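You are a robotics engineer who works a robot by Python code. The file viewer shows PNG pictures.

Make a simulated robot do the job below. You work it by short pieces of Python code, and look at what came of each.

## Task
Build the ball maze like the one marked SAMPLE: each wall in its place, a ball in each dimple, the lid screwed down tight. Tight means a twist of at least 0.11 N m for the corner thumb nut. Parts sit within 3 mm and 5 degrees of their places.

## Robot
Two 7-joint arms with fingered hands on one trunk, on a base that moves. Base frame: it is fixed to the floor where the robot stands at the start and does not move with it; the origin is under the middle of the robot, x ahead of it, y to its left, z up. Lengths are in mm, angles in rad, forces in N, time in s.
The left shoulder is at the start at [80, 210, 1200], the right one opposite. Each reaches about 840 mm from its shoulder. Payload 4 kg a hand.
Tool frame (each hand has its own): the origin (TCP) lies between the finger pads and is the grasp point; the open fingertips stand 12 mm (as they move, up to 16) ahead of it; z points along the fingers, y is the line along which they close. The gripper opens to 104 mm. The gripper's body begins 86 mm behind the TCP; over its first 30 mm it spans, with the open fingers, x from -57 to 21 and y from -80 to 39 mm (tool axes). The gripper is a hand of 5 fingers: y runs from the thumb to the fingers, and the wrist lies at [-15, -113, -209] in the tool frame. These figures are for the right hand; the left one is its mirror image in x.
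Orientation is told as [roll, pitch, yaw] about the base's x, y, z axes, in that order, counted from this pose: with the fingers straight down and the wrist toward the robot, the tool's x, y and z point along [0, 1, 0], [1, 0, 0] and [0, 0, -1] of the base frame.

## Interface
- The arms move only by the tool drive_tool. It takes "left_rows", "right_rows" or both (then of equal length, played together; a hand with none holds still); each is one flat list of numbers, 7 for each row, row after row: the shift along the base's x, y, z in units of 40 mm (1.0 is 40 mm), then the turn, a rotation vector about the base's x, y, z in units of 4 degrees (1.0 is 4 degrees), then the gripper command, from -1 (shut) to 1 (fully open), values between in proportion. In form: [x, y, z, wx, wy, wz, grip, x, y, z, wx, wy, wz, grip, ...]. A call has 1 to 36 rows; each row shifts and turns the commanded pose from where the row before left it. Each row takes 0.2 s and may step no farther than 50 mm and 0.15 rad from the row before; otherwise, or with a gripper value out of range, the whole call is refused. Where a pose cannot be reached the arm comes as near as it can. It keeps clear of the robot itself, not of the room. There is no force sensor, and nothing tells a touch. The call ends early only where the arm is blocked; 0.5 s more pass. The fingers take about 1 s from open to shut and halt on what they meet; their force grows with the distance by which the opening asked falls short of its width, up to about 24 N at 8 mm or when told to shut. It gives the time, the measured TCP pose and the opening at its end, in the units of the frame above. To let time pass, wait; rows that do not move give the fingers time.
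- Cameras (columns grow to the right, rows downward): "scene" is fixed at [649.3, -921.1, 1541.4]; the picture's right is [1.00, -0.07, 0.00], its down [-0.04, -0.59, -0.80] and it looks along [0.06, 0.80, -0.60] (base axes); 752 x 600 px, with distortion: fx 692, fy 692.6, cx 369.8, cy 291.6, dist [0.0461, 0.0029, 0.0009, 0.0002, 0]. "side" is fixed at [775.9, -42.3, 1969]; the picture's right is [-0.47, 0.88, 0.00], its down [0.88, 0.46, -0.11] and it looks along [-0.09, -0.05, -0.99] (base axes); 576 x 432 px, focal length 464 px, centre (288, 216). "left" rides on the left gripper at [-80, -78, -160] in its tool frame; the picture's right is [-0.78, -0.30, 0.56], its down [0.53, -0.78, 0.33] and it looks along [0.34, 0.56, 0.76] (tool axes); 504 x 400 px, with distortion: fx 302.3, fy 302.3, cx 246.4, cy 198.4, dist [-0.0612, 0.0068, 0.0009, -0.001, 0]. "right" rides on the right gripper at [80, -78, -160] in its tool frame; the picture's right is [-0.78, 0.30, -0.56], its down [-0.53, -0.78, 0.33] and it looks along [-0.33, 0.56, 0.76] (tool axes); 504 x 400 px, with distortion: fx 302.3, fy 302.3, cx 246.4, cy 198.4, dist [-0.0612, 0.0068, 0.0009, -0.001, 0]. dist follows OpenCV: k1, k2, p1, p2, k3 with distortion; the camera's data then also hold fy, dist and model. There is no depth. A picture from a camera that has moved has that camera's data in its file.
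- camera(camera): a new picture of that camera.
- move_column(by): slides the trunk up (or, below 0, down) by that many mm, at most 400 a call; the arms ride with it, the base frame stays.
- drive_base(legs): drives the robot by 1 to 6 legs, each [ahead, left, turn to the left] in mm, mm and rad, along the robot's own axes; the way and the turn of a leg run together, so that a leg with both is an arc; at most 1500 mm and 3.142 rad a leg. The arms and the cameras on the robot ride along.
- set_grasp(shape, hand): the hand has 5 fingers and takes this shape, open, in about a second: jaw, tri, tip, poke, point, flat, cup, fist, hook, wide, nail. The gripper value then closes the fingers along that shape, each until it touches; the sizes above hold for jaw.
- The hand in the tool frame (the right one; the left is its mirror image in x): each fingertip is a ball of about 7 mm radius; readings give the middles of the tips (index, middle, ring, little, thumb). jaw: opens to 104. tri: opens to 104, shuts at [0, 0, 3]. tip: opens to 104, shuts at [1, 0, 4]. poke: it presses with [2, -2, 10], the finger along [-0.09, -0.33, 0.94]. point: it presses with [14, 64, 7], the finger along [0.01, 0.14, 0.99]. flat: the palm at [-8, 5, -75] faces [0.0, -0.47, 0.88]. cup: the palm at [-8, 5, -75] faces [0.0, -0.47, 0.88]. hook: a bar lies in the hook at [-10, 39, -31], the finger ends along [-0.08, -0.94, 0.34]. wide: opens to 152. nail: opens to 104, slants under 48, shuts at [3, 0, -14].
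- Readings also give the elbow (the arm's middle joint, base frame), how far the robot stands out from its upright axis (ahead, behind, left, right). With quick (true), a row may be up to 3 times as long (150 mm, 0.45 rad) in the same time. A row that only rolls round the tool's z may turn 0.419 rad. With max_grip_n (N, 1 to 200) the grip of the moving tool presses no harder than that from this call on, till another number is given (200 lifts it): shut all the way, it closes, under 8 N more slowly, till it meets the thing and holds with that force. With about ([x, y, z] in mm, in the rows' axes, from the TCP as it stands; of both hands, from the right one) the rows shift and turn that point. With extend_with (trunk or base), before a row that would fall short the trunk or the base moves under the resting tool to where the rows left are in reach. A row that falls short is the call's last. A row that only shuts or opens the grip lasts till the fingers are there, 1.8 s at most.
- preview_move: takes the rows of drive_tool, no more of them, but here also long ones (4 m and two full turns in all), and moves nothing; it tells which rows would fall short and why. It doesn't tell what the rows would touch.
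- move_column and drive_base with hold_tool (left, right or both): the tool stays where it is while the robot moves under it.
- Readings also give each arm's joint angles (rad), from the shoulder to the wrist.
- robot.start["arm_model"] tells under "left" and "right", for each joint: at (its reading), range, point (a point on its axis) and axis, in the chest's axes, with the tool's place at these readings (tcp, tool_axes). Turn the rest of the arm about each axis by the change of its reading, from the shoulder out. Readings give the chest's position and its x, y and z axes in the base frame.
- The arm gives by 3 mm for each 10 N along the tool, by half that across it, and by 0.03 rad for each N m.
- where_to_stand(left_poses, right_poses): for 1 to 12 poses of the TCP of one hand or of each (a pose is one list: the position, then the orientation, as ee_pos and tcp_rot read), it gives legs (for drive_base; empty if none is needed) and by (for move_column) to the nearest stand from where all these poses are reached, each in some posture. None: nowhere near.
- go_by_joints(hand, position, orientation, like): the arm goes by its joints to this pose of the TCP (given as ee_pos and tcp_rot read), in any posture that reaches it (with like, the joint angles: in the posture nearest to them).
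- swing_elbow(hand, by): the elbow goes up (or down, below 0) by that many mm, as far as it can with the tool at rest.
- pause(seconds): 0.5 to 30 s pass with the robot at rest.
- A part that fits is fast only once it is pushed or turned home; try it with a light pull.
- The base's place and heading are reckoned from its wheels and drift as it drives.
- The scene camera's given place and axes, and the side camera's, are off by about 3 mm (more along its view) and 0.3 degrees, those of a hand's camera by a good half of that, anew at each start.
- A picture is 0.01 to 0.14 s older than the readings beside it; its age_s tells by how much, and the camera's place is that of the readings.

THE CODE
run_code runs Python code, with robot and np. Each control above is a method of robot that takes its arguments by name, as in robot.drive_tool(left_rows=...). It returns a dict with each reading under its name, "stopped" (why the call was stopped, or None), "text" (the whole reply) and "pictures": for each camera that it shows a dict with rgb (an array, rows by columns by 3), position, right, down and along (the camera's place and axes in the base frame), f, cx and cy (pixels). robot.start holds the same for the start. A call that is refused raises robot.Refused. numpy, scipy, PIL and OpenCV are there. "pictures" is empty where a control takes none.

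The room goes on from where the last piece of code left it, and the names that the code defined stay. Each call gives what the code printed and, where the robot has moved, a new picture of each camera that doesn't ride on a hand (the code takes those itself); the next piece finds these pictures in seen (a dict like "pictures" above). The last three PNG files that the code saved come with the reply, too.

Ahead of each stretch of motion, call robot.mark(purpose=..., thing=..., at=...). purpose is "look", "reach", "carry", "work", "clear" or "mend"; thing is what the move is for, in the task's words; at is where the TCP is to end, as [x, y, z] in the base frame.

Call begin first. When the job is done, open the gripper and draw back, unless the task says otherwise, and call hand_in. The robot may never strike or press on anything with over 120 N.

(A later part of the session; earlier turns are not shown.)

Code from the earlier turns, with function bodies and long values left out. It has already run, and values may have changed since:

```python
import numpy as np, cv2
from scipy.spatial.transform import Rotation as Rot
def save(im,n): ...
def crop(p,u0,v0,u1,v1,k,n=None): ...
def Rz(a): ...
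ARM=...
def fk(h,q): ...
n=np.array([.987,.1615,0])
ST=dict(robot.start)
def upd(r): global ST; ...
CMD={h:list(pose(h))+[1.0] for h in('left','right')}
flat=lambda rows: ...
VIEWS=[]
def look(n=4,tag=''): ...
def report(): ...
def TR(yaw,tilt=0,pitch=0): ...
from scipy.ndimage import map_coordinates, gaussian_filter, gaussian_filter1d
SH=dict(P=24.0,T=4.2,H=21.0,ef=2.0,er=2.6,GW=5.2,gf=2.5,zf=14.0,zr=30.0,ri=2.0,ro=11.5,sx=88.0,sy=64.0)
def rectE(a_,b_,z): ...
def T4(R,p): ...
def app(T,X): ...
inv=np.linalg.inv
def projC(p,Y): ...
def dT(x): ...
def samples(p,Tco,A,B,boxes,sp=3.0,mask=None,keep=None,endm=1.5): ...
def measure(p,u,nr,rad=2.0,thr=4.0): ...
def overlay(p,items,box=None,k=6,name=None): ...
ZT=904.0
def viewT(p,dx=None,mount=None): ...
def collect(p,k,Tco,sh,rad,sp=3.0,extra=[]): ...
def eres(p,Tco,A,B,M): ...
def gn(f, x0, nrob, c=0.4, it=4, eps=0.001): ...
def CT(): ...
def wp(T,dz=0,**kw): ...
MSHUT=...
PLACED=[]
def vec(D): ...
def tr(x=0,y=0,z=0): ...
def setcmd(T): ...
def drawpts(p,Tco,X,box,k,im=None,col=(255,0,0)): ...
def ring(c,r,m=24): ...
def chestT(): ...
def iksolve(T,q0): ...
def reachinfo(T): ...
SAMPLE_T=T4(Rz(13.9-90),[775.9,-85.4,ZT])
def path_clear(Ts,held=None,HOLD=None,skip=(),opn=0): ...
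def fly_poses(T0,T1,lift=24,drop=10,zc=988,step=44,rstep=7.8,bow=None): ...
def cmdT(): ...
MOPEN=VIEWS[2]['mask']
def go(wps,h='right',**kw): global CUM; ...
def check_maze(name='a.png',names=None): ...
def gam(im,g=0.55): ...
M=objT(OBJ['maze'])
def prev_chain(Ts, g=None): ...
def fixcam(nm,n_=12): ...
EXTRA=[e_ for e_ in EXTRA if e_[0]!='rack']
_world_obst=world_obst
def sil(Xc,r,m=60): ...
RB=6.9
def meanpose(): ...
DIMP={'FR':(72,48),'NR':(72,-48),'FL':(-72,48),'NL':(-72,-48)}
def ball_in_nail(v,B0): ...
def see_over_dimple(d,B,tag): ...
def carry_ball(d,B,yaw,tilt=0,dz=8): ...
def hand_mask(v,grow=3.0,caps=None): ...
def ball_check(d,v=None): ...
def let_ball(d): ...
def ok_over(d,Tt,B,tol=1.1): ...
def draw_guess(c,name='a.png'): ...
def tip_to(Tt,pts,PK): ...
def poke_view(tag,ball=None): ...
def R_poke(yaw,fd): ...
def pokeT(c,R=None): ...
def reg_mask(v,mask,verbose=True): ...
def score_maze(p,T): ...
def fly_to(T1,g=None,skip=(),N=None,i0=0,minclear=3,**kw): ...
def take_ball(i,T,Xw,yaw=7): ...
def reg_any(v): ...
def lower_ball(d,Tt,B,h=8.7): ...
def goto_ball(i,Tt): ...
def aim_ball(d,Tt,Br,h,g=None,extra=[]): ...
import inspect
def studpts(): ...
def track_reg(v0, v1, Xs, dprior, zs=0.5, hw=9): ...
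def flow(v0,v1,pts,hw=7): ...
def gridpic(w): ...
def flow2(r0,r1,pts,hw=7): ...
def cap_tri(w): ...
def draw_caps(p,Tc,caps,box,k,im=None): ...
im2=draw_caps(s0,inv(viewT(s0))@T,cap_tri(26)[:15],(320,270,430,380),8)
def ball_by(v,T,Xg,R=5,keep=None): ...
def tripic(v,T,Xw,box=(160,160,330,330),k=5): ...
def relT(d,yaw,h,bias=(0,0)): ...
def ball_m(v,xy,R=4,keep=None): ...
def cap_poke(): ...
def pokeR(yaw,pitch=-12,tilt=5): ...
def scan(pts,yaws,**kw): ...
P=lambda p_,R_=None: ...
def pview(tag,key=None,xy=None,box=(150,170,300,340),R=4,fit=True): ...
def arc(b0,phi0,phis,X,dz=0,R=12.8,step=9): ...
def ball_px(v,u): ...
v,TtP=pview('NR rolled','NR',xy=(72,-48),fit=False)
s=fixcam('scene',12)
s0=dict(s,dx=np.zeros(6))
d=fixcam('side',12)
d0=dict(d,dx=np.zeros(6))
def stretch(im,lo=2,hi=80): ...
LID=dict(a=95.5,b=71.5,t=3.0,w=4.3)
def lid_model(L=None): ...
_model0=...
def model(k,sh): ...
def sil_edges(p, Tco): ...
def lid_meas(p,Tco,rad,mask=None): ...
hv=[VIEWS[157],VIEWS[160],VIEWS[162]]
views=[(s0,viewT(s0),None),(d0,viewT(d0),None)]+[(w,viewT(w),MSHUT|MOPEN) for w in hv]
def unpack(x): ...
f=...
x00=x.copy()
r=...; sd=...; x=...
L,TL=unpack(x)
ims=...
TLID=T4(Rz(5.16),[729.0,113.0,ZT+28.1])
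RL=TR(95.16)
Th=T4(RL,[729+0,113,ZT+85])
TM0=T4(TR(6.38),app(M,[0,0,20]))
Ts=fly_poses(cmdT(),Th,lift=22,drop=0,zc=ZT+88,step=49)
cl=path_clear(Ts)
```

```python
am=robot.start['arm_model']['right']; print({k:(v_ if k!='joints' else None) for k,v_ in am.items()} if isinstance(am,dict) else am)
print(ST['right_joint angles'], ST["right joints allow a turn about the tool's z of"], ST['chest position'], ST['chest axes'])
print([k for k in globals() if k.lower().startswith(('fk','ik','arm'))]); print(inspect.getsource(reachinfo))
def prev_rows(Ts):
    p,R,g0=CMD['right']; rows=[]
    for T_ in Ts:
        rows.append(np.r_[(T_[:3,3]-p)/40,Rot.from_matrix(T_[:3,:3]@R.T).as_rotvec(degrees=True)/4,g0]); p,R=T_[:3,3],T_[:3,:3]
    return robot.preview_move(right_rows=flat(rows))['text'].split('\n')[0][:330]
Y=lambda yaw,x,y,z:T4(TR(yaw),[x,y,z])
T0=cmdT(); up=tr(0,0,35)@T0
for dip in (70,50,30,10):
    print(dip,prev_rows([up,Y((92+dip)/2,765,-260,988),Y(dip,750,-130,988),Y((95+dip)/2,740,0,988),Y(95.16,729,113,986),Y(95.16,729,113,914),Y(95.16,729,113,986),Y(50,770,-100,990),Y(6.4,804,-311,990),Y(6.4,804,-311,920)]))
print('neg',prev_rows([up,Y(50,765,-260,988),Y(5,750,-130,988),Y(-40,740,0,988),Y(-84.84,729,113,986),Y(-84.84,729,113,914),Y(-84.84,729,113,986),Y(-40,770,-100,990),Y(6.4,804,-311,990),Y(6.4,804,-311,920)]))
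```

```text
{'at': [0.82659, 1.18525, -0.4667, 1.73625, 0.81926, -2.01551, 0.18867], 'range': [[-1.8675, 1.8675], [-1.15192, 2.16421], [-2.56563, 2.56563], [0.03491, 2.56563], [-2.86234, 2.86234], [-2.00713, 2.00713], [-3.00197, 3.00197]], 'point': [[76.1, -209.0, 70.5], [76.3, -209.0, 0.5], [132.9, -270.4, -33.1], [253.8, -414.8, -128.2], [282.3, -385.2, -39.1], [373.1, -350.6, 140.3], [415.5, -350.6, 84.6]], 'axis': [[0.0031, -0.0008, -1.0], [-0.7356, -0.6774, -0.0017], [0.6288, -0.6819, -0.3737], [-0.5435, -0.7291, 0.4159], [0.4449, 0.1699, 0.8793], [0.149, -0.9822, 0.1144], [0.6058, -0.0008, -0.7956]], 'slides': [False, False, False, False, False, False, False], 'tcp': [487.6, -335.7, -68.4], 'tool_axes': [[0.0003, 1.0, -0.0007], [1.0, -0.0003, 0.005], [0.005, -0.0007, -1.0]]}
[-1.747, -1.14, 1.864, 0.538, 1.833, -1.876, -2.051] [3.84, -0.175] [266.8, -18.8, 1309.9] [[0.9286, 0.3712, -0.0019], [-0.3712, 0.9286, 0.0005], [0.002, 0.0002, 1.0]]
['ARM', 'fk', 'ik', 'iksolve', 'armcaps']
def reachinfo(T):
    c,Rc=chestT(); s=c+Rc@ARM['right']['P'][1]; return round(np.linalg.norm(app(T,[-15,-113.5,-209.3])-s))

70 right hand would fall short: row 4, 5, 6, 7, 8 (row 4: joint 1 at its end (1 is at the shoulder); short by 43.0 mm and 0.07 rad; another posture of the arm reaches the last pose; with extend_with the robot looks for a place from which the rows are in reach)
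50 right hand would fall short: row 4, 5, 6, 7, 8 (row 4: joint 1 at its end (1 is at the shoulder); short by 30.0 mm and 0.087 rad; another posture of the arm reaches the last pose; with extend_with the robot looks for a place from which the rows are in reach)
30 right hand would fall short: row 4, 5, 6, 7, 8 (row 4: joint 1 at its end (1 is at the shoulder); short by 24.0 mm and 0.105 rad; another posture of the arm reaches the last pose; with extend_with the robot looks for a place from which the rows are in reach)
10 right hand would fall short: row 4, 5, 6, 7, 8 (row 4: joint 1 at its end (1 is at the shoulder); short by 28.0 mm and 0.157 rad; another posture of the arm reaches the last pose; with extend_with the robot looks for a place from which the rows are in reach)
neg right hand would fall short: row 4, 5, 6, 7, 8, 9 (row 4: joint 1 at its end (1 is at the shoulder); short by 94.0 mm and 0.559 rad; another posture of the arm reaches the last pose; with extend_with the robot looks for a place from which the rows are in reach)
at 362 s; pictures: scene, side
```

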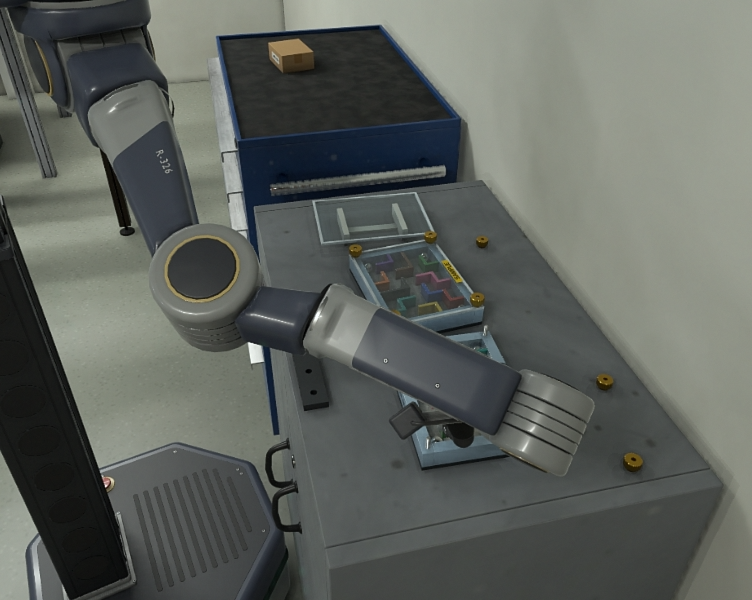

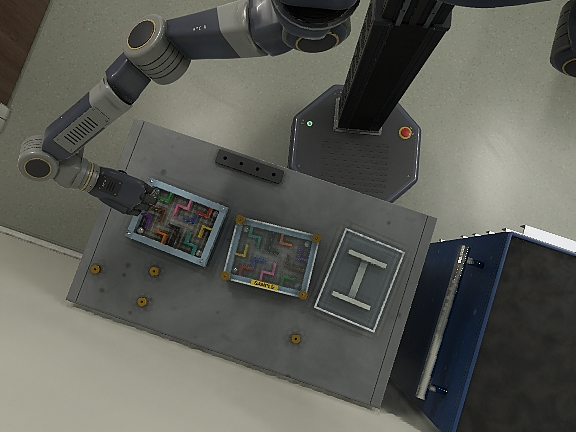

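```python
RNG=ARM['right']['rng']; rs=np.random.default_rng(0)
def marg(q): return np.minimum(q-RNG[:,0],RNG[:,1]-q).min()
def fkw(q):
    c,Rc=chestT(); p,R_,Pj,_=fk('right',q); return T4(Rc@R_,c+Rc@p),Pj@Rc.T+c
def sols(T,n=60):
    out=[]
    for _ in range(n):
        q,ok=iksolve(T,rs.uniform(RNG[:,0],RNG[:,1]))
        if ok and all(np.abs(q-o).max()>.35 for o in out): out.append(q)
    return out
q0=np.array(ST['right_joint angles'])
for nm,T_ in (('lid95',Y(95.16,729,113,1000)),('lid-85',Y(-84.84,729,113,1000))):
    print(nm)
    for q in sorted(sols(T_),key=lambda q:np.abs(q-q0).sum())[:14]:
        path=[fkw(q0+(q-q0)*t_) for t_ in np.linspace(0,1,15)]; zs=[p_[0][2,3] for p_ in path]; wall=max(max((p_[1]@n).max()+60,p_[0][:3,3]@n) for p_ in path)
        print(q.round(2),'marg',round(marg(q),2),'elbow',fkw(q)[1][3].round(),'minz',round(min(zs)),'wall',round(wall))
```

```text
lid95
[-0.93  1.2   1.56  1.56 -0.58 -1.77 -1.84] marg 0.24 elbow [ 467.   91. 1201.] minz 727 wall 808
[-0.61  0.64  0.71  1.56  0.23 -1.88 -1.22] marg 0.13 elbow [ 496.  -37. 1061.] minz 762 wall 808
[-0.88  1.53  1.9   1.56 -0.95 -1.54 -2.08] marg 0.47 elbow [ 489.  107. 1305.] minz 704 wall 808
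[ 0.33  0.62 -0.64  1.56  0.88 -1.59 -0.75] marg 0.42 elbow [ 577. -188. 1057.] minz 766 wall 808
[-0.58  1.95  2.48  1.55 -1.42 -1.07 -2.27] marg 0.08 elbow [ 561.   47. 1435.] minz 669 wall 808
[-0.9   1.45  1.81  1.56  2.28  1.6   1.11] marg 0.4 elbow [ 481.  107. 1279.] minz 777 wall 847
[-0.55  1.97  2.53  1.56  1.68  1.03  0.86] marg 0.03 elbow [ 568.   38. 1442.] minz 772 wall 813
[ 0.69  1.23 -1.59  1.56  1.52 -0.96 -0.5 ] marg 0.94 elbow [ 678. -290. 1210.] minz 753 wall 808
[-0.92  1.06  1.41  1.56  2.74  1.84  1.43] marg 0.13 elbow [ 466.   71. 1160.] minz 787 wall 849
[ 0.47  1.82 -2.26  1.56  2.58 -0.39 -0.96] marg 0.29 elbow [ 700. -227. 1397.] minz 749 wall 808
[-0.53  0.6   0.58  1.56 -2.83  1.86  1.99] marg 0.03 elbow [ 503.  -54. 1054.] minz 668 wall 827
[-0.08  0.54 -0.05  1.56 -2.52  1.75  2.22] marg 0.26 elbow [ 538. -125. 1042.] minz 632 wall 808
[ 0.49  1.81 -2.24  1.56 -0.62  0.4   2.21] marg 0.33 elbow [ 701. -230. 1393.] minz 656 wall 808
[ 0.33  0.62 -0.65  1.56 -2.26  1.59  2.39] marg 0.42 elbow [ 578. -189. 1057.] minz 596 wall 808
lid-85
[-1.06  1.24  1.36  0.98  1.36  1.79 -1.23] marg 0.21 elbow [ 431.   98. 1208.] minz 611 wall 791
[-0.99  1.07  0.99  0.98  1.7   1.98 -1.24] marg 0.03 elbow [ 451.   71. 1156.] minz 609 wall 791
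[-0.85  1.78  2.53  0.98  0.18  1.38 -0.82] marg 0.03 elbow [ 500.   93. 1388.] minz 589 wall 791
[-0.99  1.07  0.99  0.98 -1.44 -1.98  1.91] marg 0.03 elbow [ 451.   71. 1156.] minz 749 wall 791
[-1.03  1.57  2.    0.98 -2.41 -1.5   2.08] marg 0.45 elbow [ 446.  114. 1318.] minz 701 wall 791
[-0.09  1.45 -1.76  0.98  1.44 -1.98  2.93] marg 0.03 elbow [ 691.  -68. 1277.] minz 812 wall 791
[-0.21  1.7  -2.29  0.98 -1.18  1.7  -0.25] marg 0.27 elbow [ 670.  -33. 1361.] minz 546 wall 791
[-0.09  1.47 -1.81  0.98 -1.65  1.95 -0.21] marg 0.06 elbow [ 690.  -66. 1285.] minz 534 wall 791
at 362 s; pictures: none, as the robot has not moved
```

```python
tail=[Y(95.16,729,113,986),Y(95.16,729,113,914),Y(95.16,729,113,986),Y(50,770,-100,990),Y(6.4,804,-311,990),Y(6.4,804,-311,920)]
for (vx,vy,vz) in ((700,-200,988),(650,-200,988),(600,-200,988),(680,-130,988),(620,-100,988),(700,-280,970)):
    for yaw in (70,40,10):
        t_=prev_rows([up,Y(yaw,vx,vy,vz),Y((95+yaw)/2,(vx+729)/2,(vy+113)/2,988)]+tail); print((vx,vy,vz),yaw,t_[:125])
```

```text
(700, -200, 988) 70 right hand would fall short: row 4, 5, 6, 7 (row 4: joint 1 at its end (1 is at the shoulder); short by 144.0 mm and 0.192 ra
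(700, -200, 988) 40 right hand would fall short: row 4, 5, 6, 7 (row 4: joint 1 at its end (1 is at the shoulder); short by 131.0 mm and 0.401 ra
(700, -200, 988) 10 every row is in reach
(650, -200, 988) 70 right hand would fall short: row 4, 5, 6, 7 (row 4: joint 1 at its end (1 is at the shoulder); short by 135.0 mm and 0.175 ra
(650, -200, 988) 40 every row is in reach
(650, -200, 988) 10 every row is in reach
(600, -200, 988) 70 right hand would fall short: row 4, 5, 6, 7 (row 4: joint 1 at its end (1 is at the shoulder); short by 132.0 mm and 0.157 ra
(600, -200, 988) 40 every row is in reach
(600, -200, 988) 10 right hand would fall short: row 2 (row 2: the arm would meet the robot's body; short by 3.0 mm and 0.017 rad; another postur
(680, -130, 988) 70 right hand would fall short: row 3, 4, 5, 6, 7 (row 3: joint 1 at its end (1 is at the shoulder); short by 11.0 mm and 0.017 
(680, -130, 988) 40 every row is in reach
(680, -130, 988) 10 every row is in reach
(620, -100, 988) 70 every row is in reach
(620, -100, 988) 40 every row is in reach
(620, -100, 988) 10 every row is in reach
(700, -280, 970) 70 right hand would fall short: row 4, 5, 6, 7 (row 4: joint 1 at its end (1 is at the shoulder); short by 148.0 mm and 0.157 ra
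(700, -280, 970) 40 right hand would fall short: row 4, 5, 6, 7 (row 4: joint 1 at its end (1 is at the shoulder); short by 136.0 mm and 0.332 ra
(700, -280, 970) 10 every row is in reach
at 362 s; pictures: scene, side
```

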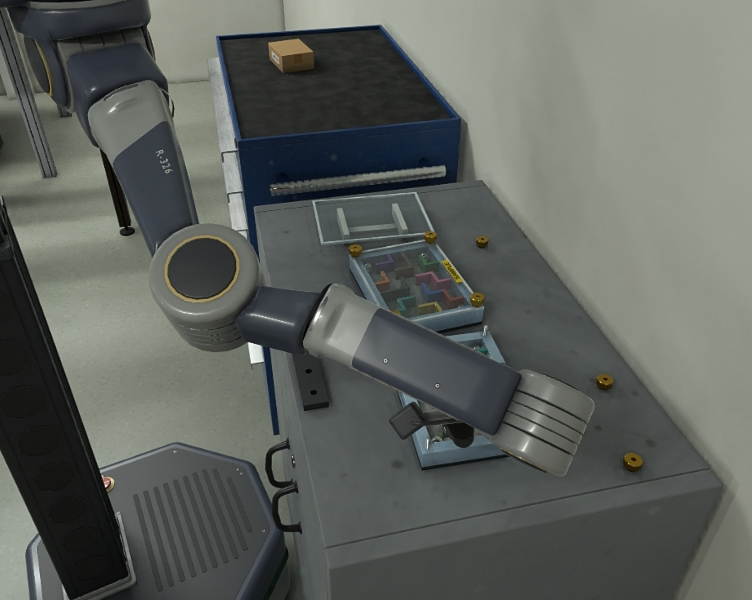

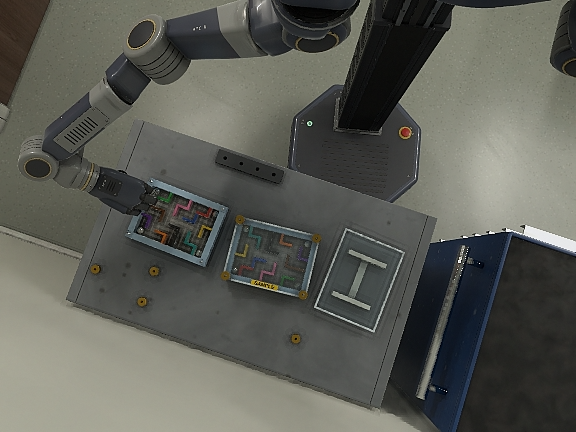

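```python
def curve(f,step=48,rstep=8.2,ease=True):
    s_=np.linspace(0,1,400); Tt_=[f(x) for x in s_]; dp=np.array([np.linalg.norm(a[:3,3]-b[:3,3]) for a,b in zip(Tt_[:-1],Tt_[1:])]); dr=np.array([np.degrees(Rot.from_matrix(a[:3,:3]@b[:3,:3].T).magnitude()) for a,b in zip(Tt_[:-1],Tt_[1:])])
    vm=step*(np.minimum(1,.45+np.minimum(s_,1-s_)[1:]*4) if ease else 1); c=np.r_[0,np.cumsum(np.maximum(dp/vm,dr/rstep))]; N=int(np.ceil(c[-1]))
    return [Tt_[i] for i in np.clip(np.searchsorted(c,np.linspace(0,c[-1],N+1)[1:]-1e-9),0,399)]
Ta=tr(0,0,22)@T0; p0=Ta[:3,3]; p1=Th[:3,3]
def fcur(s_):
    p=p0+(p1-p0)*s_+np.array([-105,0,0])*np.sin(np.pi*s_); p[2]=p0[2]+(p1[2]-p0[2])*np.sin(min(1,s_*5)*np.pi/2); k=max(0,1-s_*2.5)
    return T4(TR(92.5+2.66*s_-52*np.sin(np.pi*s_),5*k,-14*k),p)
Ts=[tr(0,0,9)@T0,Ta]+curve(fcur); cl=path_clear(Ts); print(len(Ts),cl,prev_rows(Ts+tail[1:]))
assert cl[0][0]>5 and prev_rows(Ts+tail[1:]).startswith('every')
go([wp(T_,step=50,rstep=8.55) for T_ in Ts]); report()
upd(robot.set_grasp(shape='wide',hand='right')); CMD['right'][2]=1.0; report(); print(ST['right_fingertips'])
v=look(8,'wide'); save(gam(cv2.resize(v['rgb'],None,fx=3,fy=3,interpolation=cv2.INTER_CUBIC)),'a.png')
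d=fixcam('side',12); d0=dict(d,dx=np.zeros(6)); s=fixcam('scene',12); s0=dict(s,dx=np.zeros(6)); im2=crop(d0,120,172,232,272,9).copy()
for dd in DIMP: im2=drawpts(d0,np.eye(4),sil(app(inv(viewT(d0))@M,np.r_[DIMP[dd],SH['zf']+5.6]),RB,20),(120,172,232,272),9,im2)
save(gam(im2,.7),'b.png')
```

```text
18 [(16.9, 0, 'idxtip', 'green'), (17.7, 0, 'idxtip', 'rim'), (18.0, 0, 'idxtip', 'stud'), (27.9, 0, 'idxtip', 'brown')] every row is in reach
t 366.4 tcp [729.6 112.1 985.9] [ 0.29  0.29 95.28] | cam [730.  113.  988.5] [ 0.21  0.27 95.2 ] | cmd [729.  113.  985.6] [ 0.    0.   95.16] 
  w 0.0 tips [2.3, 2.1, 3.4] [5.7, -2.9, -41.9] elbow [487.2, -27.4, 1064.8] q [-0.682, 0.649, 0.82, 1.552, 0.173, -1.866, -1.278] chest z 1310.3
t 367.3 tcp [729.1 112.  985.7] [ 0.29  0.29 95.28] | cam [729.5 113.  988.3] [ 0.22  0.26 95.22] | cmd [729.  113.  985.6] [ 0.    0.   95.16] 
  w 148.0 tips [5.3, 80.8, -13.1] [-1.5, -81.1, -12.1] elbow [487.2, -27.4, 1064.8] q [-0.684, 0.648, 0.822, 1.553, 0.175, -1.868, -1.278] chest z 1310.3
[[5.3, 80.8, -13.1], [-10.7, 77.7, -10.2], [-28.1, 76.4, -12.0], [-47.1, 70.4, -30.1], [-1.5, -81.1, -12.1]]
at 367 s; pictures: scene, side, a.png, b.png
```

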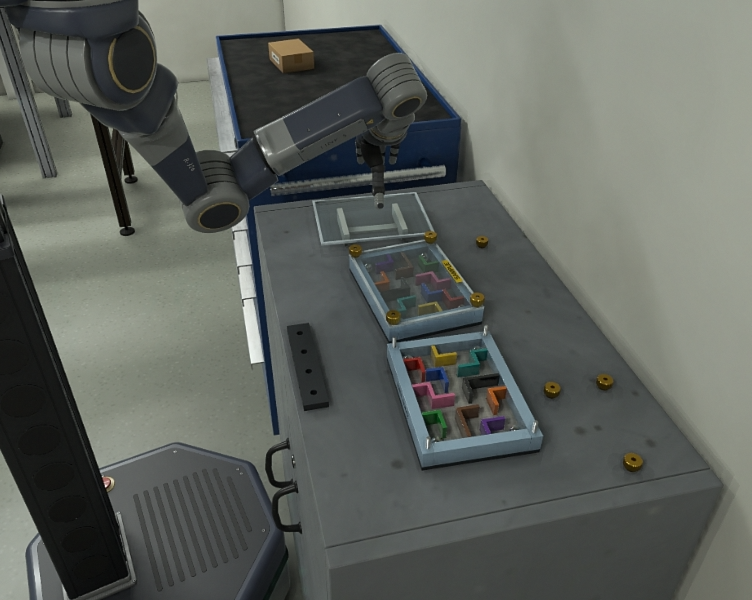

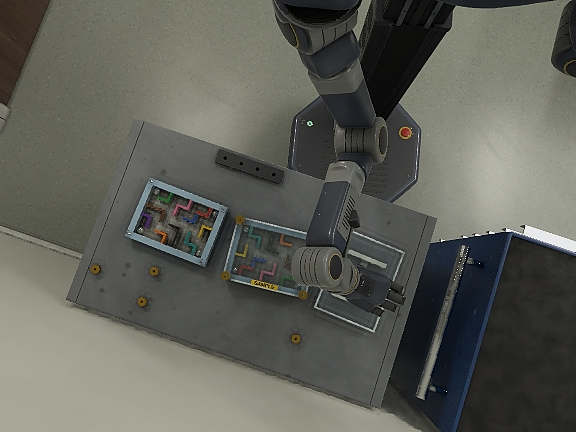

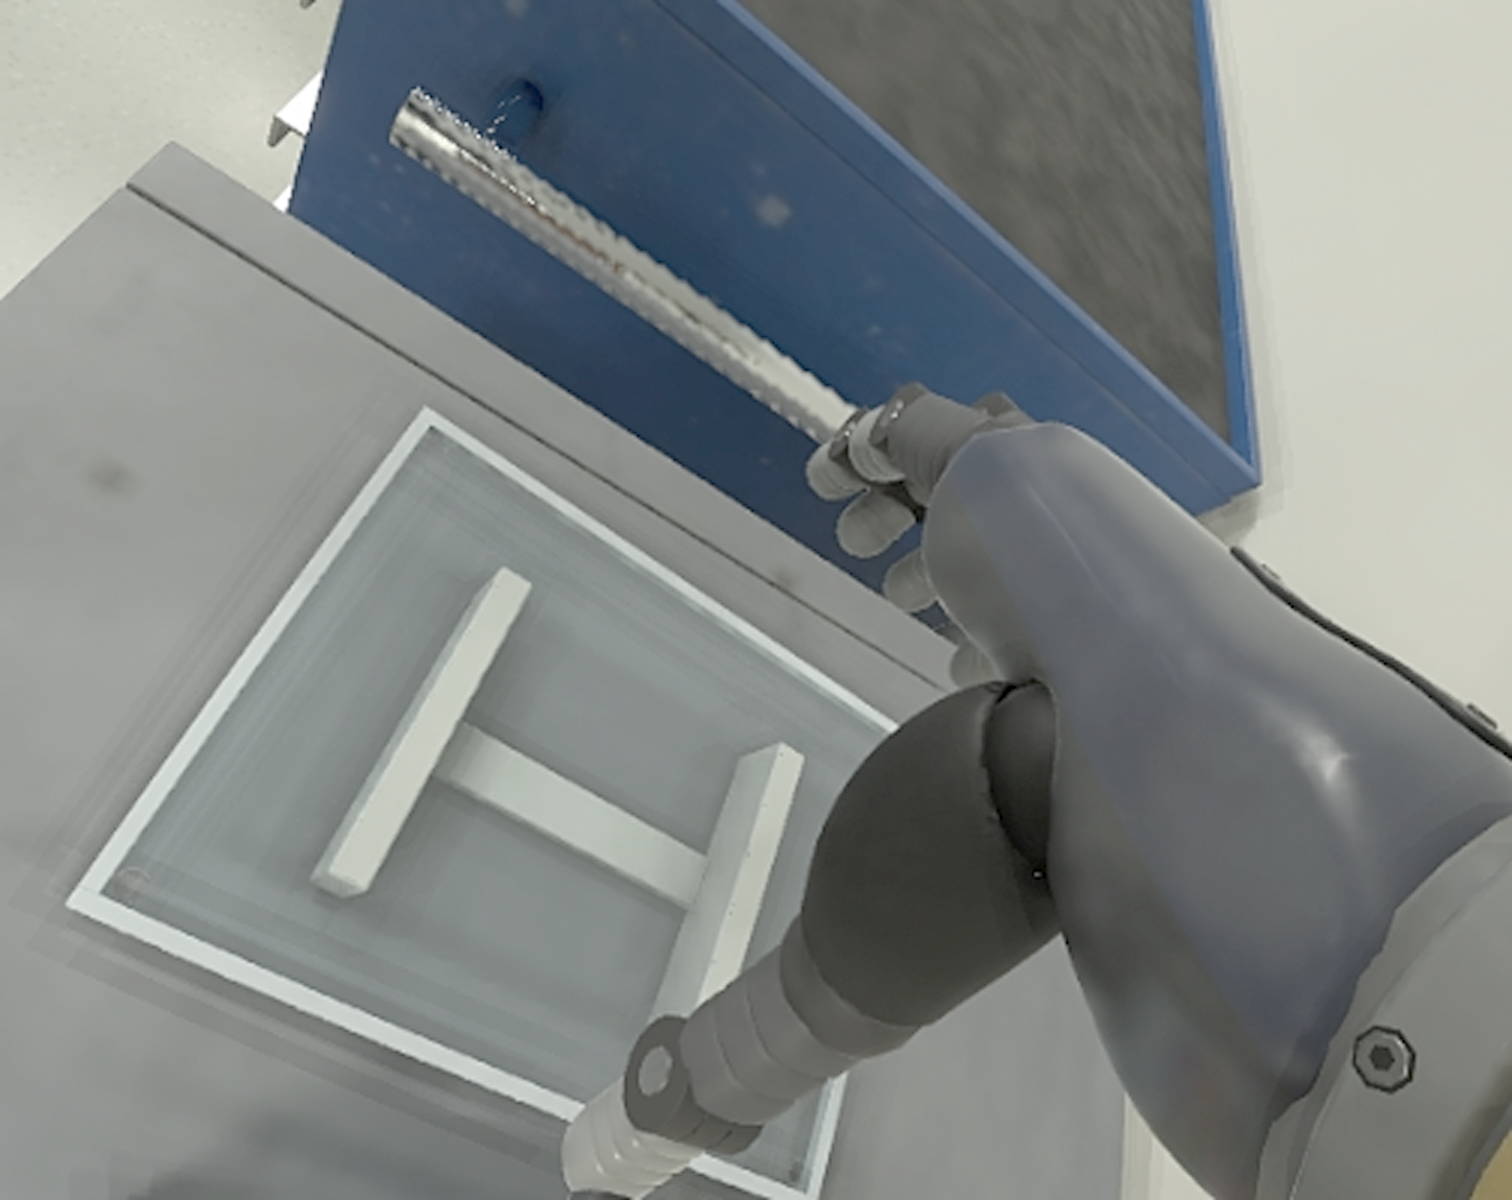

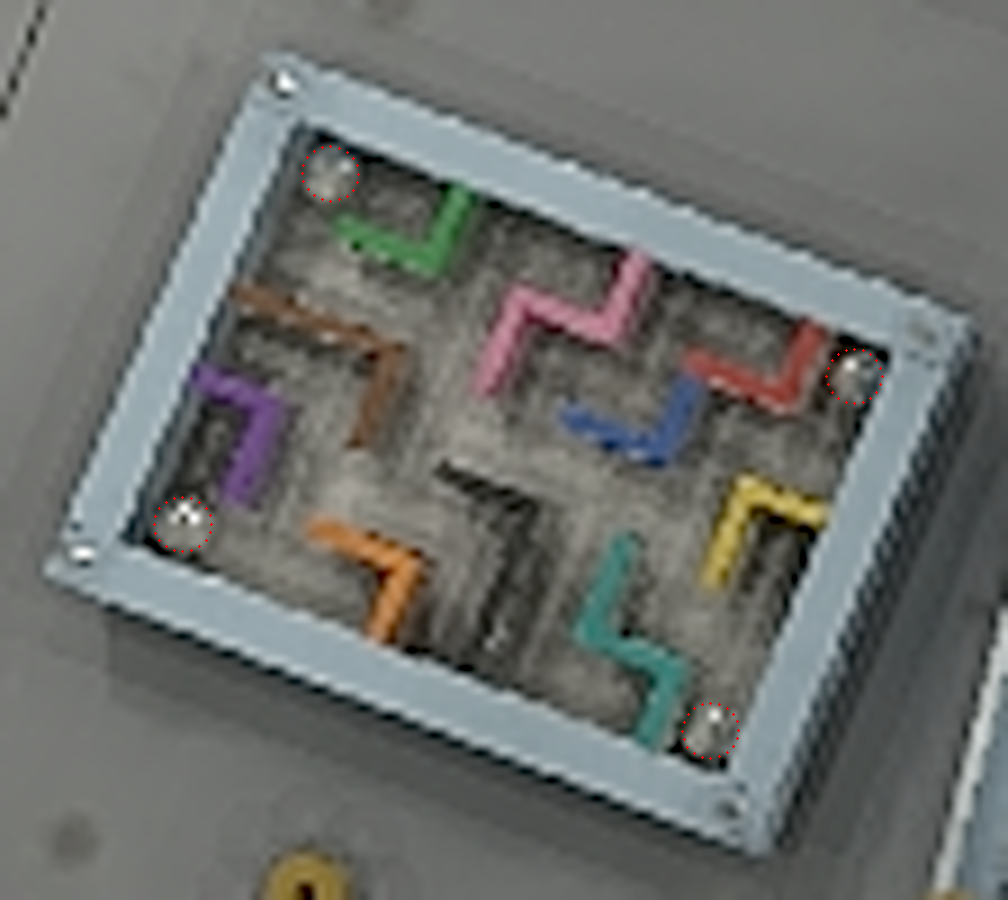

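```python
check_maze('a.png')
def fit_maze_fixed(s,d,T0=None,masks=(None,None)):
    T0=M if T0 is None else T0; A,B,_=model('maze',SH); x=np.zeros(3); ps=[dict(q,dx=np.zeros(6),placed=list(PLACED),mask=mk) for q,mk in zip((s,d),masks)]
    TT=lambda y:T0@T4(Rz(y[2]),[y[0],y[1],0])
    for rad in (2,1.5,1.0):
        Ms=[collect(p,'maze',inv(viewT(p))@TT(x),SH,rad,sp=2.0) for p in ps]
        f=lambda y:(np.concatenate([eres(p,inv(viewT(p))@TT(y),A,B,m) for p,m in zip(ps,Ms)]),np.concatenate([m[4] for m in Ms]),y/10)
        x,sd,r=gn(f,x,0,c=rad/4,it=3)
    print('maze shift',x.round(2),sd.round(2),np.median(np.abs(r)).round(2)); return TT(x),x
Mn,xm=fit_maze_fixed(s,d)
def fit_lid(p,Tco,mask=None,sig=(4,4,3,.3,.3,1),rads=(4,3,2,1.5,1.2)):
    A,B,_=lid_model(); T=Tco.copy()
    for rad in rads:
        m=lid_meas(p,T,rad,mask)
        def f(y):
            Tx=T@dT(y); D=inv(Tco)@Tx; return eres(p,Tx,A,B,m),m[4],np.r_[D[:3,3],Rot.from_matrix(D[:3,:3]).as_rotvec(degrees=True)]/np.array(sig)
        y,sd,r=gn(f,np.zeros(6),0,c=rad/4,it=3); T=T@dT(y)
    print(' lid fit',vec(inv(Tco)@T).round(2),'sd',sd.round(2),'n',len(r),'mad',np.median(np.abs(r)).round(2)); return T
v=look(8,'wide2'); v['dx']=np.zeros(6)
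MWIDE=np.zeros(MSHUT.shape,np.uint8); cv2.fillPoly(MWIDE,[np.int32([[262,150],[300,120],[360,130],[504,240],[504,400],[180,400],[182,375],[205,335],[255,305],[262,265],[290,235],[290,200],[270,185]])],1); MWIDE=MWIDE>0
Tcl=fit_lid(v,inv(viewT(v))@TLID,MWIDE); TtL=inv(Tcl)@inv(CT()); print('tool in lid',vec(inv(T4(TR(90),[0,0,0]))@TtL).round(2),TtL[:3,3].round(2))
im=overlay(v,[(Tcl,lid_model())],(0,100,504,400),3)
for t_ in ([5,83,-13],[-11,83,-12],[-28,83,-13],[0,-83,-13]): im=drawpts(v,np.eye(4),sil(app(inv(CT()),t_),7,30),(0,100,504,400),3,im)
save(gam(im),'b.png')
```

```text
maze shift [0.04 0.07 0.  ] [0.07 0.05 0.05] 0.09
 lid fit [ 1.51 -0.11  0.94  0.58 -0.04  0.01] sd [0.05 0.04 0.35 0.25 0.12 0.04] n 508 mad 0.15
tool in lid [  0.95   0.63 -58.65   0.85   0.27  -0.05] [-0.95  0.63 58.65]
at 367 s; pictures: a.png, b.png
```

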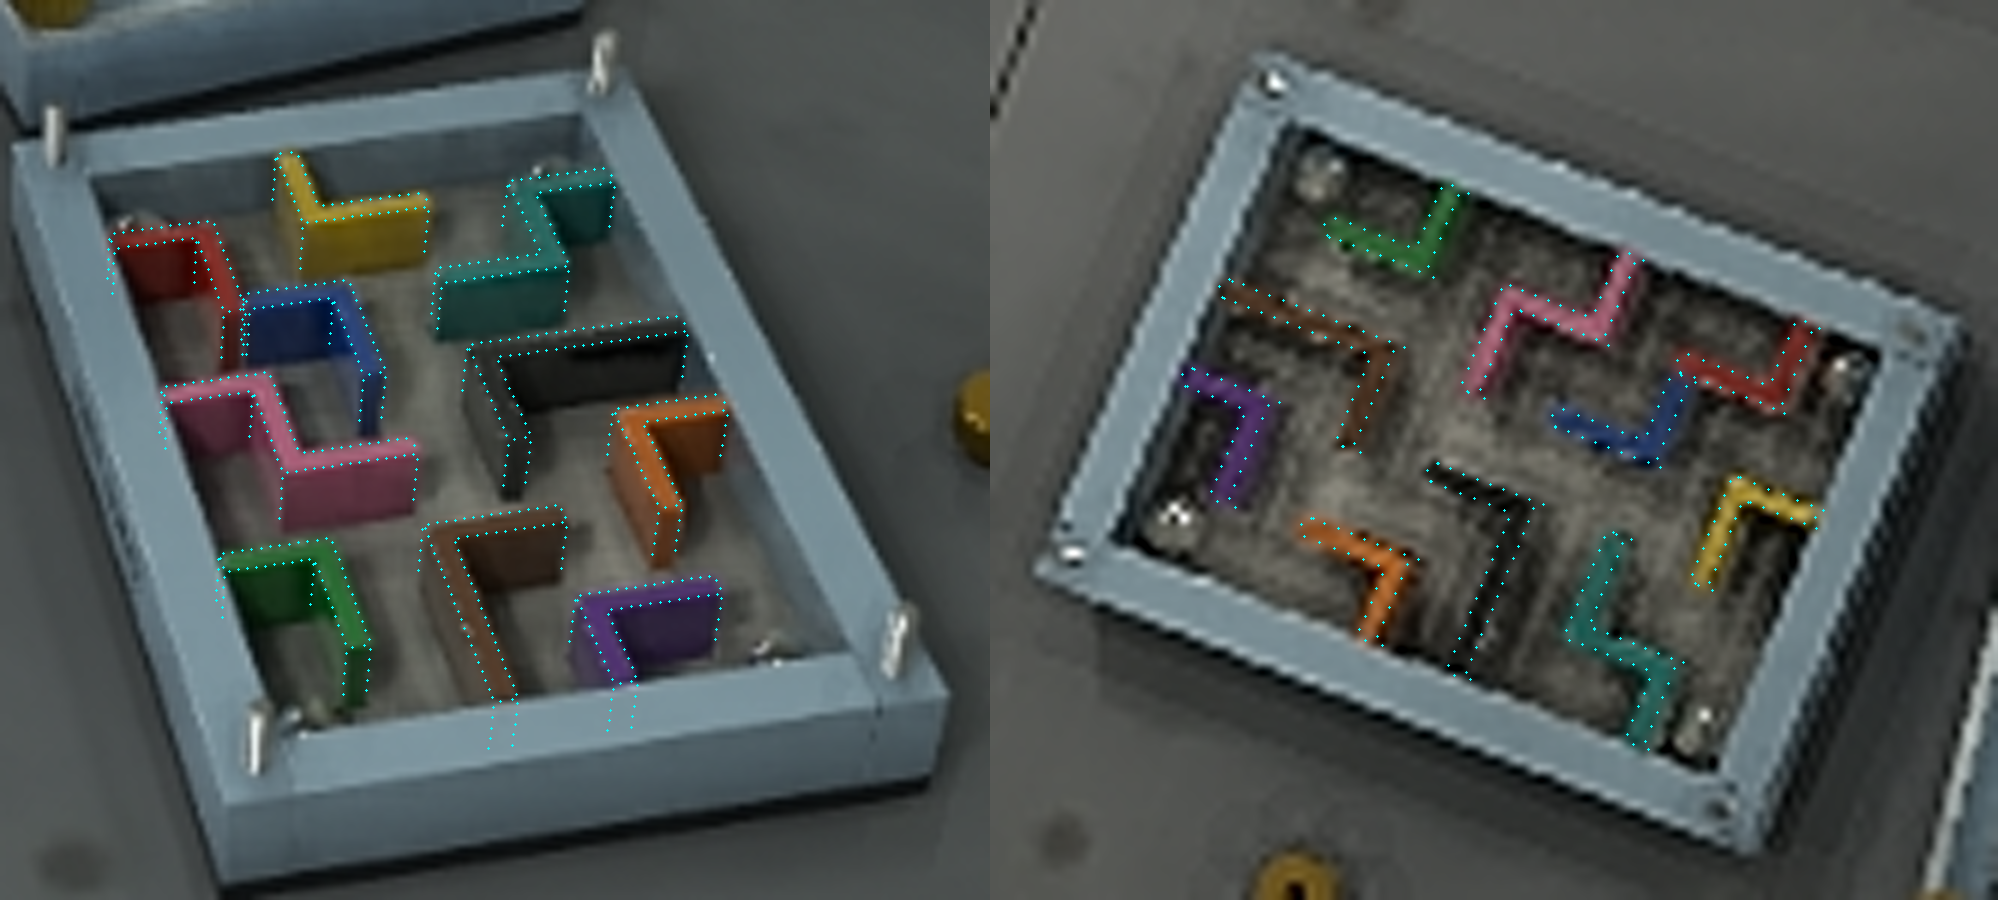

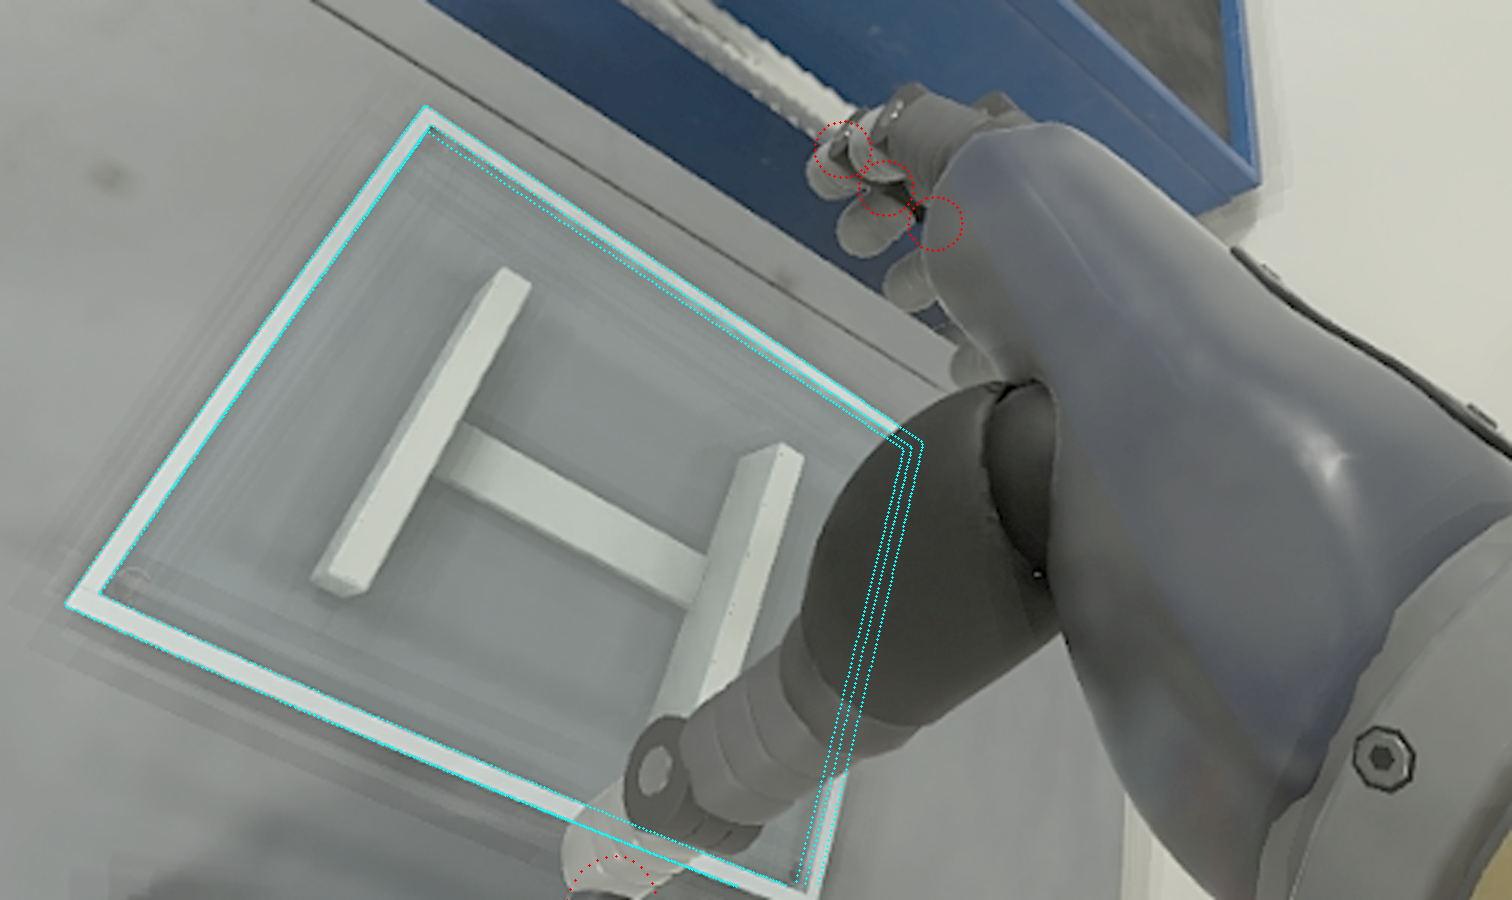

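```python
T=meanpose(); setcmd(T); EXTRA[:]=[e for e in EXTRA if e[0]!='lid']
Tg=TLID@T4(TR(90),[0,0,-2-13-1.0]); Tp=tr(0,0,17)@Tg
go([wp(Tp,22,step=34),wp(Tp,step=22)]); report(); print(ST['right_fingertips'])
v=look(8,'wide low'); v['dx']=np.zeros(6)
Tcl=fit_lid(v,inv(viewT(v))@TLID,MWIDE); TtL=inv(Tcl)@inv(CT()); print('tool in lid',vec(inv(T4(TR(90),[0,0,0]))@TtL).round(2),TtL[:3,3].round(2),'tips in lid',app(TtL,v['tips']).round(1).tolist())
im=overlay(v,[(Tcl,lid_model())],(0,60,504,400),3)
for t_ in v['tips']: im=drawpts(v,np.eye(4),sil(app(inv(CT()),t_),7,30),(0,60,504,400),3,im)
save(gam(im),'b.png'); s=fixcam('scene',6); save(gam(crop(s,300,130,450,270,7)),'a.png')
```

```text
t 368.5 tcp [729.7 114.2 929.2] [ 0.29 -0.06 95.17] | cam [730.8 114.8 928.7] [ 0.25 -0.12 95.1 ] | cmd [729.  113.  929.7] [ 0.    0.   95.16] 
  w 151.6 tips [5.8, 82.1, -14.4] [-0.4, -83.5, -14.5] elbow [468.4, -45.8, 1050.5] q [-0.714, 0.559, 0.874, 1.457, 0.22, -1.707, -1.342] chest z 1310.5
[[5.8, 82.1, -14.4], [-11.1, 83.0, -12.8], [-26.6, 83.4, -17.0], [-45.6, 78.4, -38.6], [-0.4, -83.5, -14.5]]
 lid fit [-1.98 -0.17 -1.27  0.63 -0.07 -0.14] sd [0.05 0.04 0.32 0.22 0.15 0.04] n 373 mad 0.07
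tool in lid [-3.97  1.78 -1.23  0.51  0.31 -0.07] [3.97 1.78 1.23] tips in lid [[-1.9, 84.0, 14.9], [15.0, 84.9, 13.2], [30.6, 85.4, 17.3], [49.7, 80.6, 38.9], [4.6, -81.6, 16.5]]
at 369 s; pictures: scene, side, b.png, a.png
```

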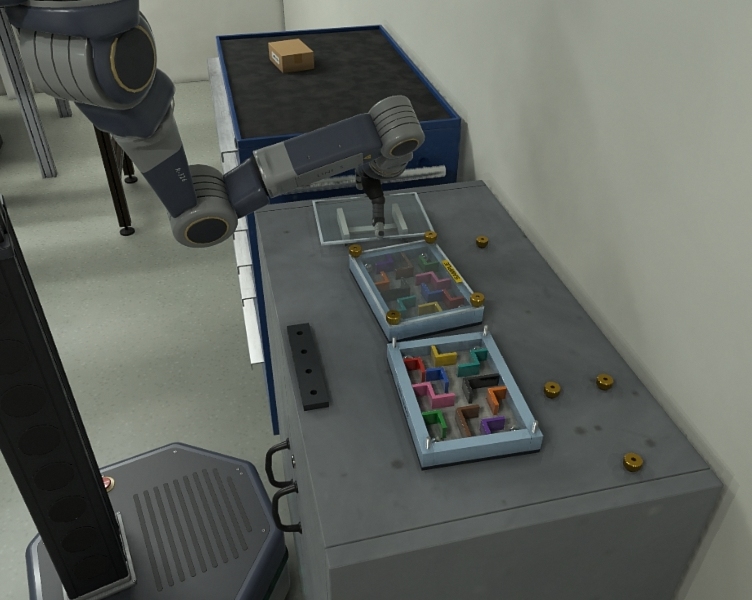

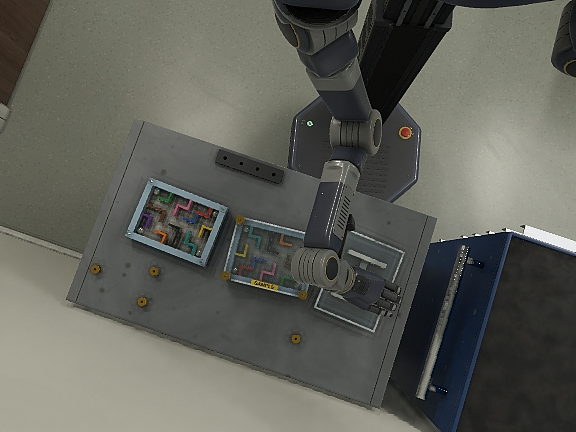

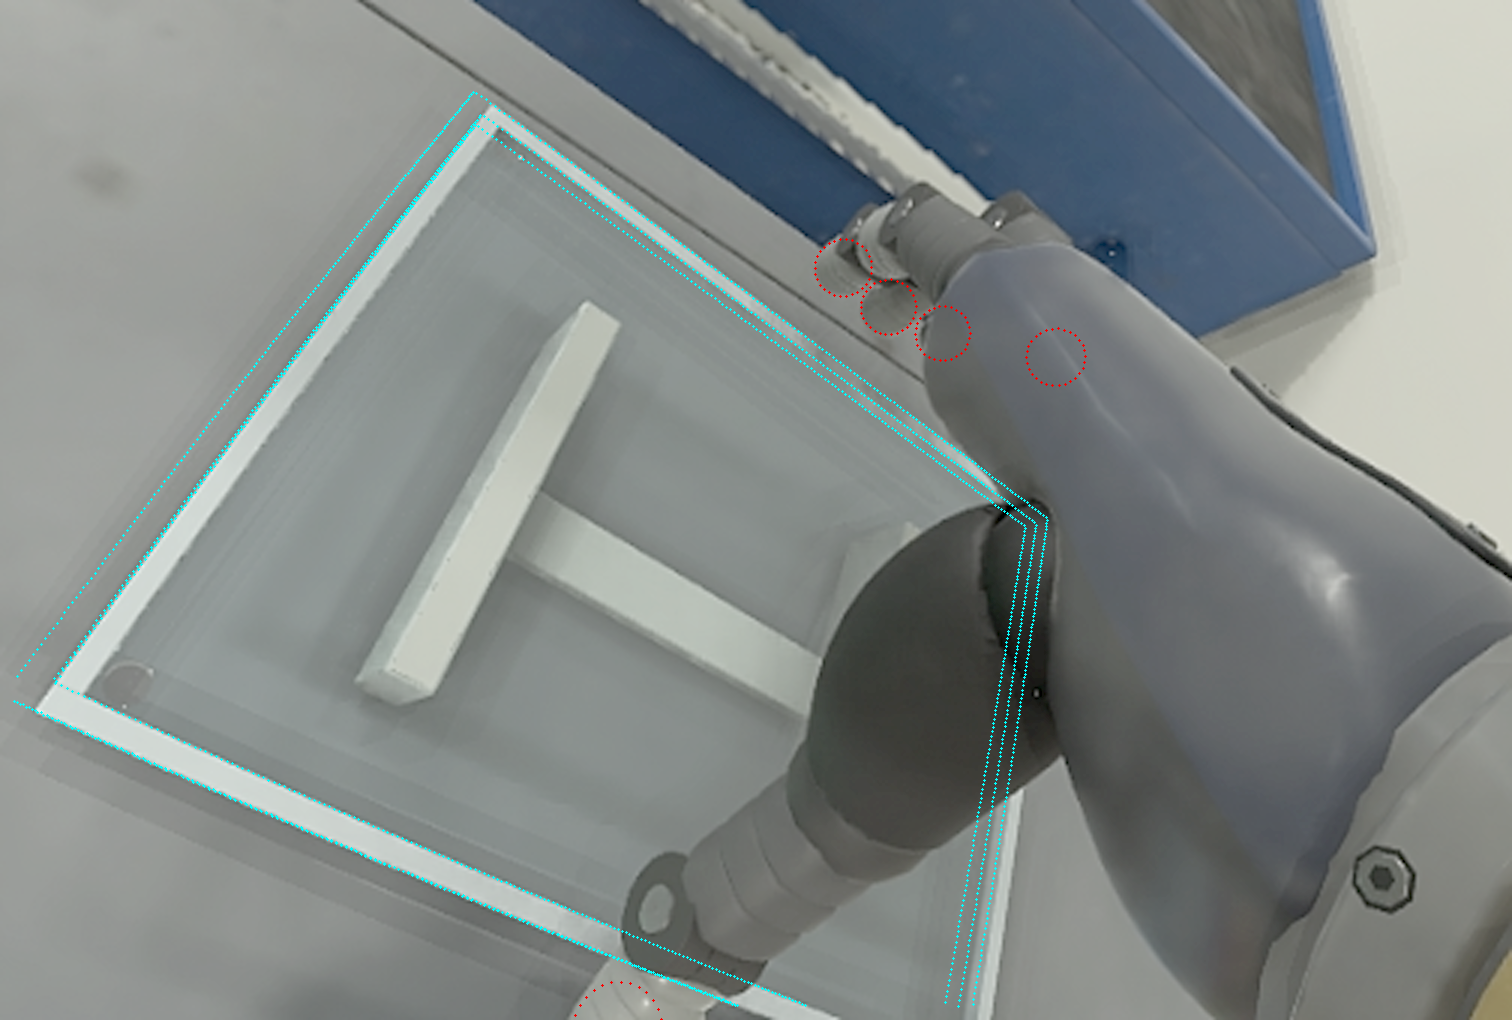

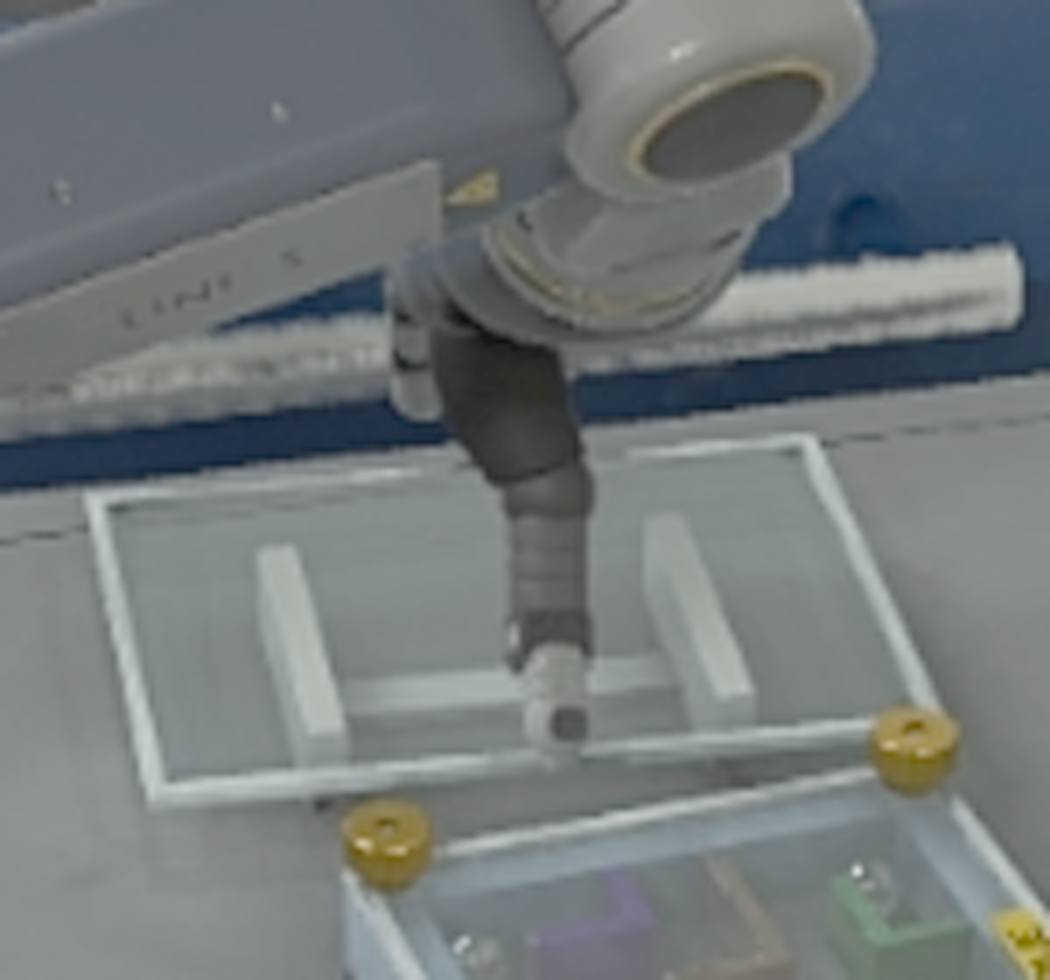

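```python
from scipy.ndimage import gaussian_filter1d
def lid_meas(p,Tco,rad,mask=None):
    A,B,bx=lid_model(); I,t,u,nr=samples(p,Tco,A,B,[],2.0,mask,sil_edges(p,Tco))
    if len(I)<4: return None
    X=A[I]+(B[I]-A[I])*t[:,None]; Xm=X.copy(); ax=np.abs(A[I][:,0]-B[I][:,0])<1e-6; L=LID
    Xm[ax,0]=np.sign(X[ax,0])*(L['a']-L['w']/2); Xm[~ax,1]=np.sign(X[~ax,1])*(L['b']-L['w']/2); Xm[:,2]=-L['t']/2
    sg=np.sign(((projC(p,app(Tco,Xm))-u)*nr).sum(1))
    if 'gs' not in p: p['gs']=__import__('scipy').ndimage.spline_filter(p['rgb'].astype(float).mean(2),3)
    s_=np.arange(-rad-1.5,rad+1.51,.125); tg=np.c_[nr[:,1],-nr[:,0]]
    Q=u[:,None,None,:]+s_[None,:,None,None]*nr[:,None,None,:]+np.array([-1,0,1.])[None,None,:,None]*tg[:,None,None,:]
    pr=map_coordinates(p['gs'],[Q[...,1],Q[...,0]],order=3,prefilter=False,mode='nearest').mean(2); g=gaussian_filter1d(pr,3,axis=1,order=1,mode='nearest')*8*sg[:,None]
    pk=(g[:,1:-1]>g[:,:-2])&(g[:,1:-1]>=g[:,2:])&(np.abs(s_[1:-1])<=rad)&(g[:,1:-1]>0)
    sc=np.where(pk,np.abs(g[:,1:-1])**.7*np.exp(-.5*(s_[1:-1]/rad)**2),0); j=sc.argmax(1)+1; st=np.where(sc.max(1)>0,g[np.arange(len(u)),j],0); w=np.where(st>4,np.minimum(1,st/15),0); ok=w>0
    return I[ok],t[ok],(u+s_[j][:,None]*nr)[ok],nr[ok],w[ok]
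def lid_in_hand(v,T0,sig=(4,4,3,.3,.3,1),rads=(7,5,3,2,1.2),show='b.png'):
    Tcl=fit_lid(v,T0,MWIDE,sig,rads); TtL=inv(Tcl)@inv(CT()); print('tool in lid',TtL[:3,3].round(2),vec(inv(T4(TR(90),[0,0,0]))@TtL)[3:].round(2),'tips in lid',app(TtL,v['tips']).round(1).tolist())
    im=overlay(v,[(Tcl,lid_model())],(0,60,400,400),4)
    for sx in(-1,1):
        for sy in(-1,1): im=drawpts(v,Tcl,ring([sx*87.6,sy*63.6,0],3.8),(0,60,400,400),4,im)
    if show: save(gam(im),show)
    return Tcl,TtL
Tcl,TtL=lid_in_hand(v,inv(viewT(v))@TLID)
```

```text
lid fit [ 2.52 -0.15 -1.52  0.76 -0.01 -0.13] sd [0.04 0.04 0.32 0.22 0.16 0.03] n 452 mad 0.16
tool in lid [-0.54  1.77  1.48] [ 0.64  0.26 -0.06] tips in lid [[-6.4, 84.0, 15.0], [10.5, 84.9, 13.3], [26.0, 85.4, 17.4], [45.2, 80.6, 39.0], [0.0, -81.6, 16.9]]
at 369 s; pictures: b.png
```

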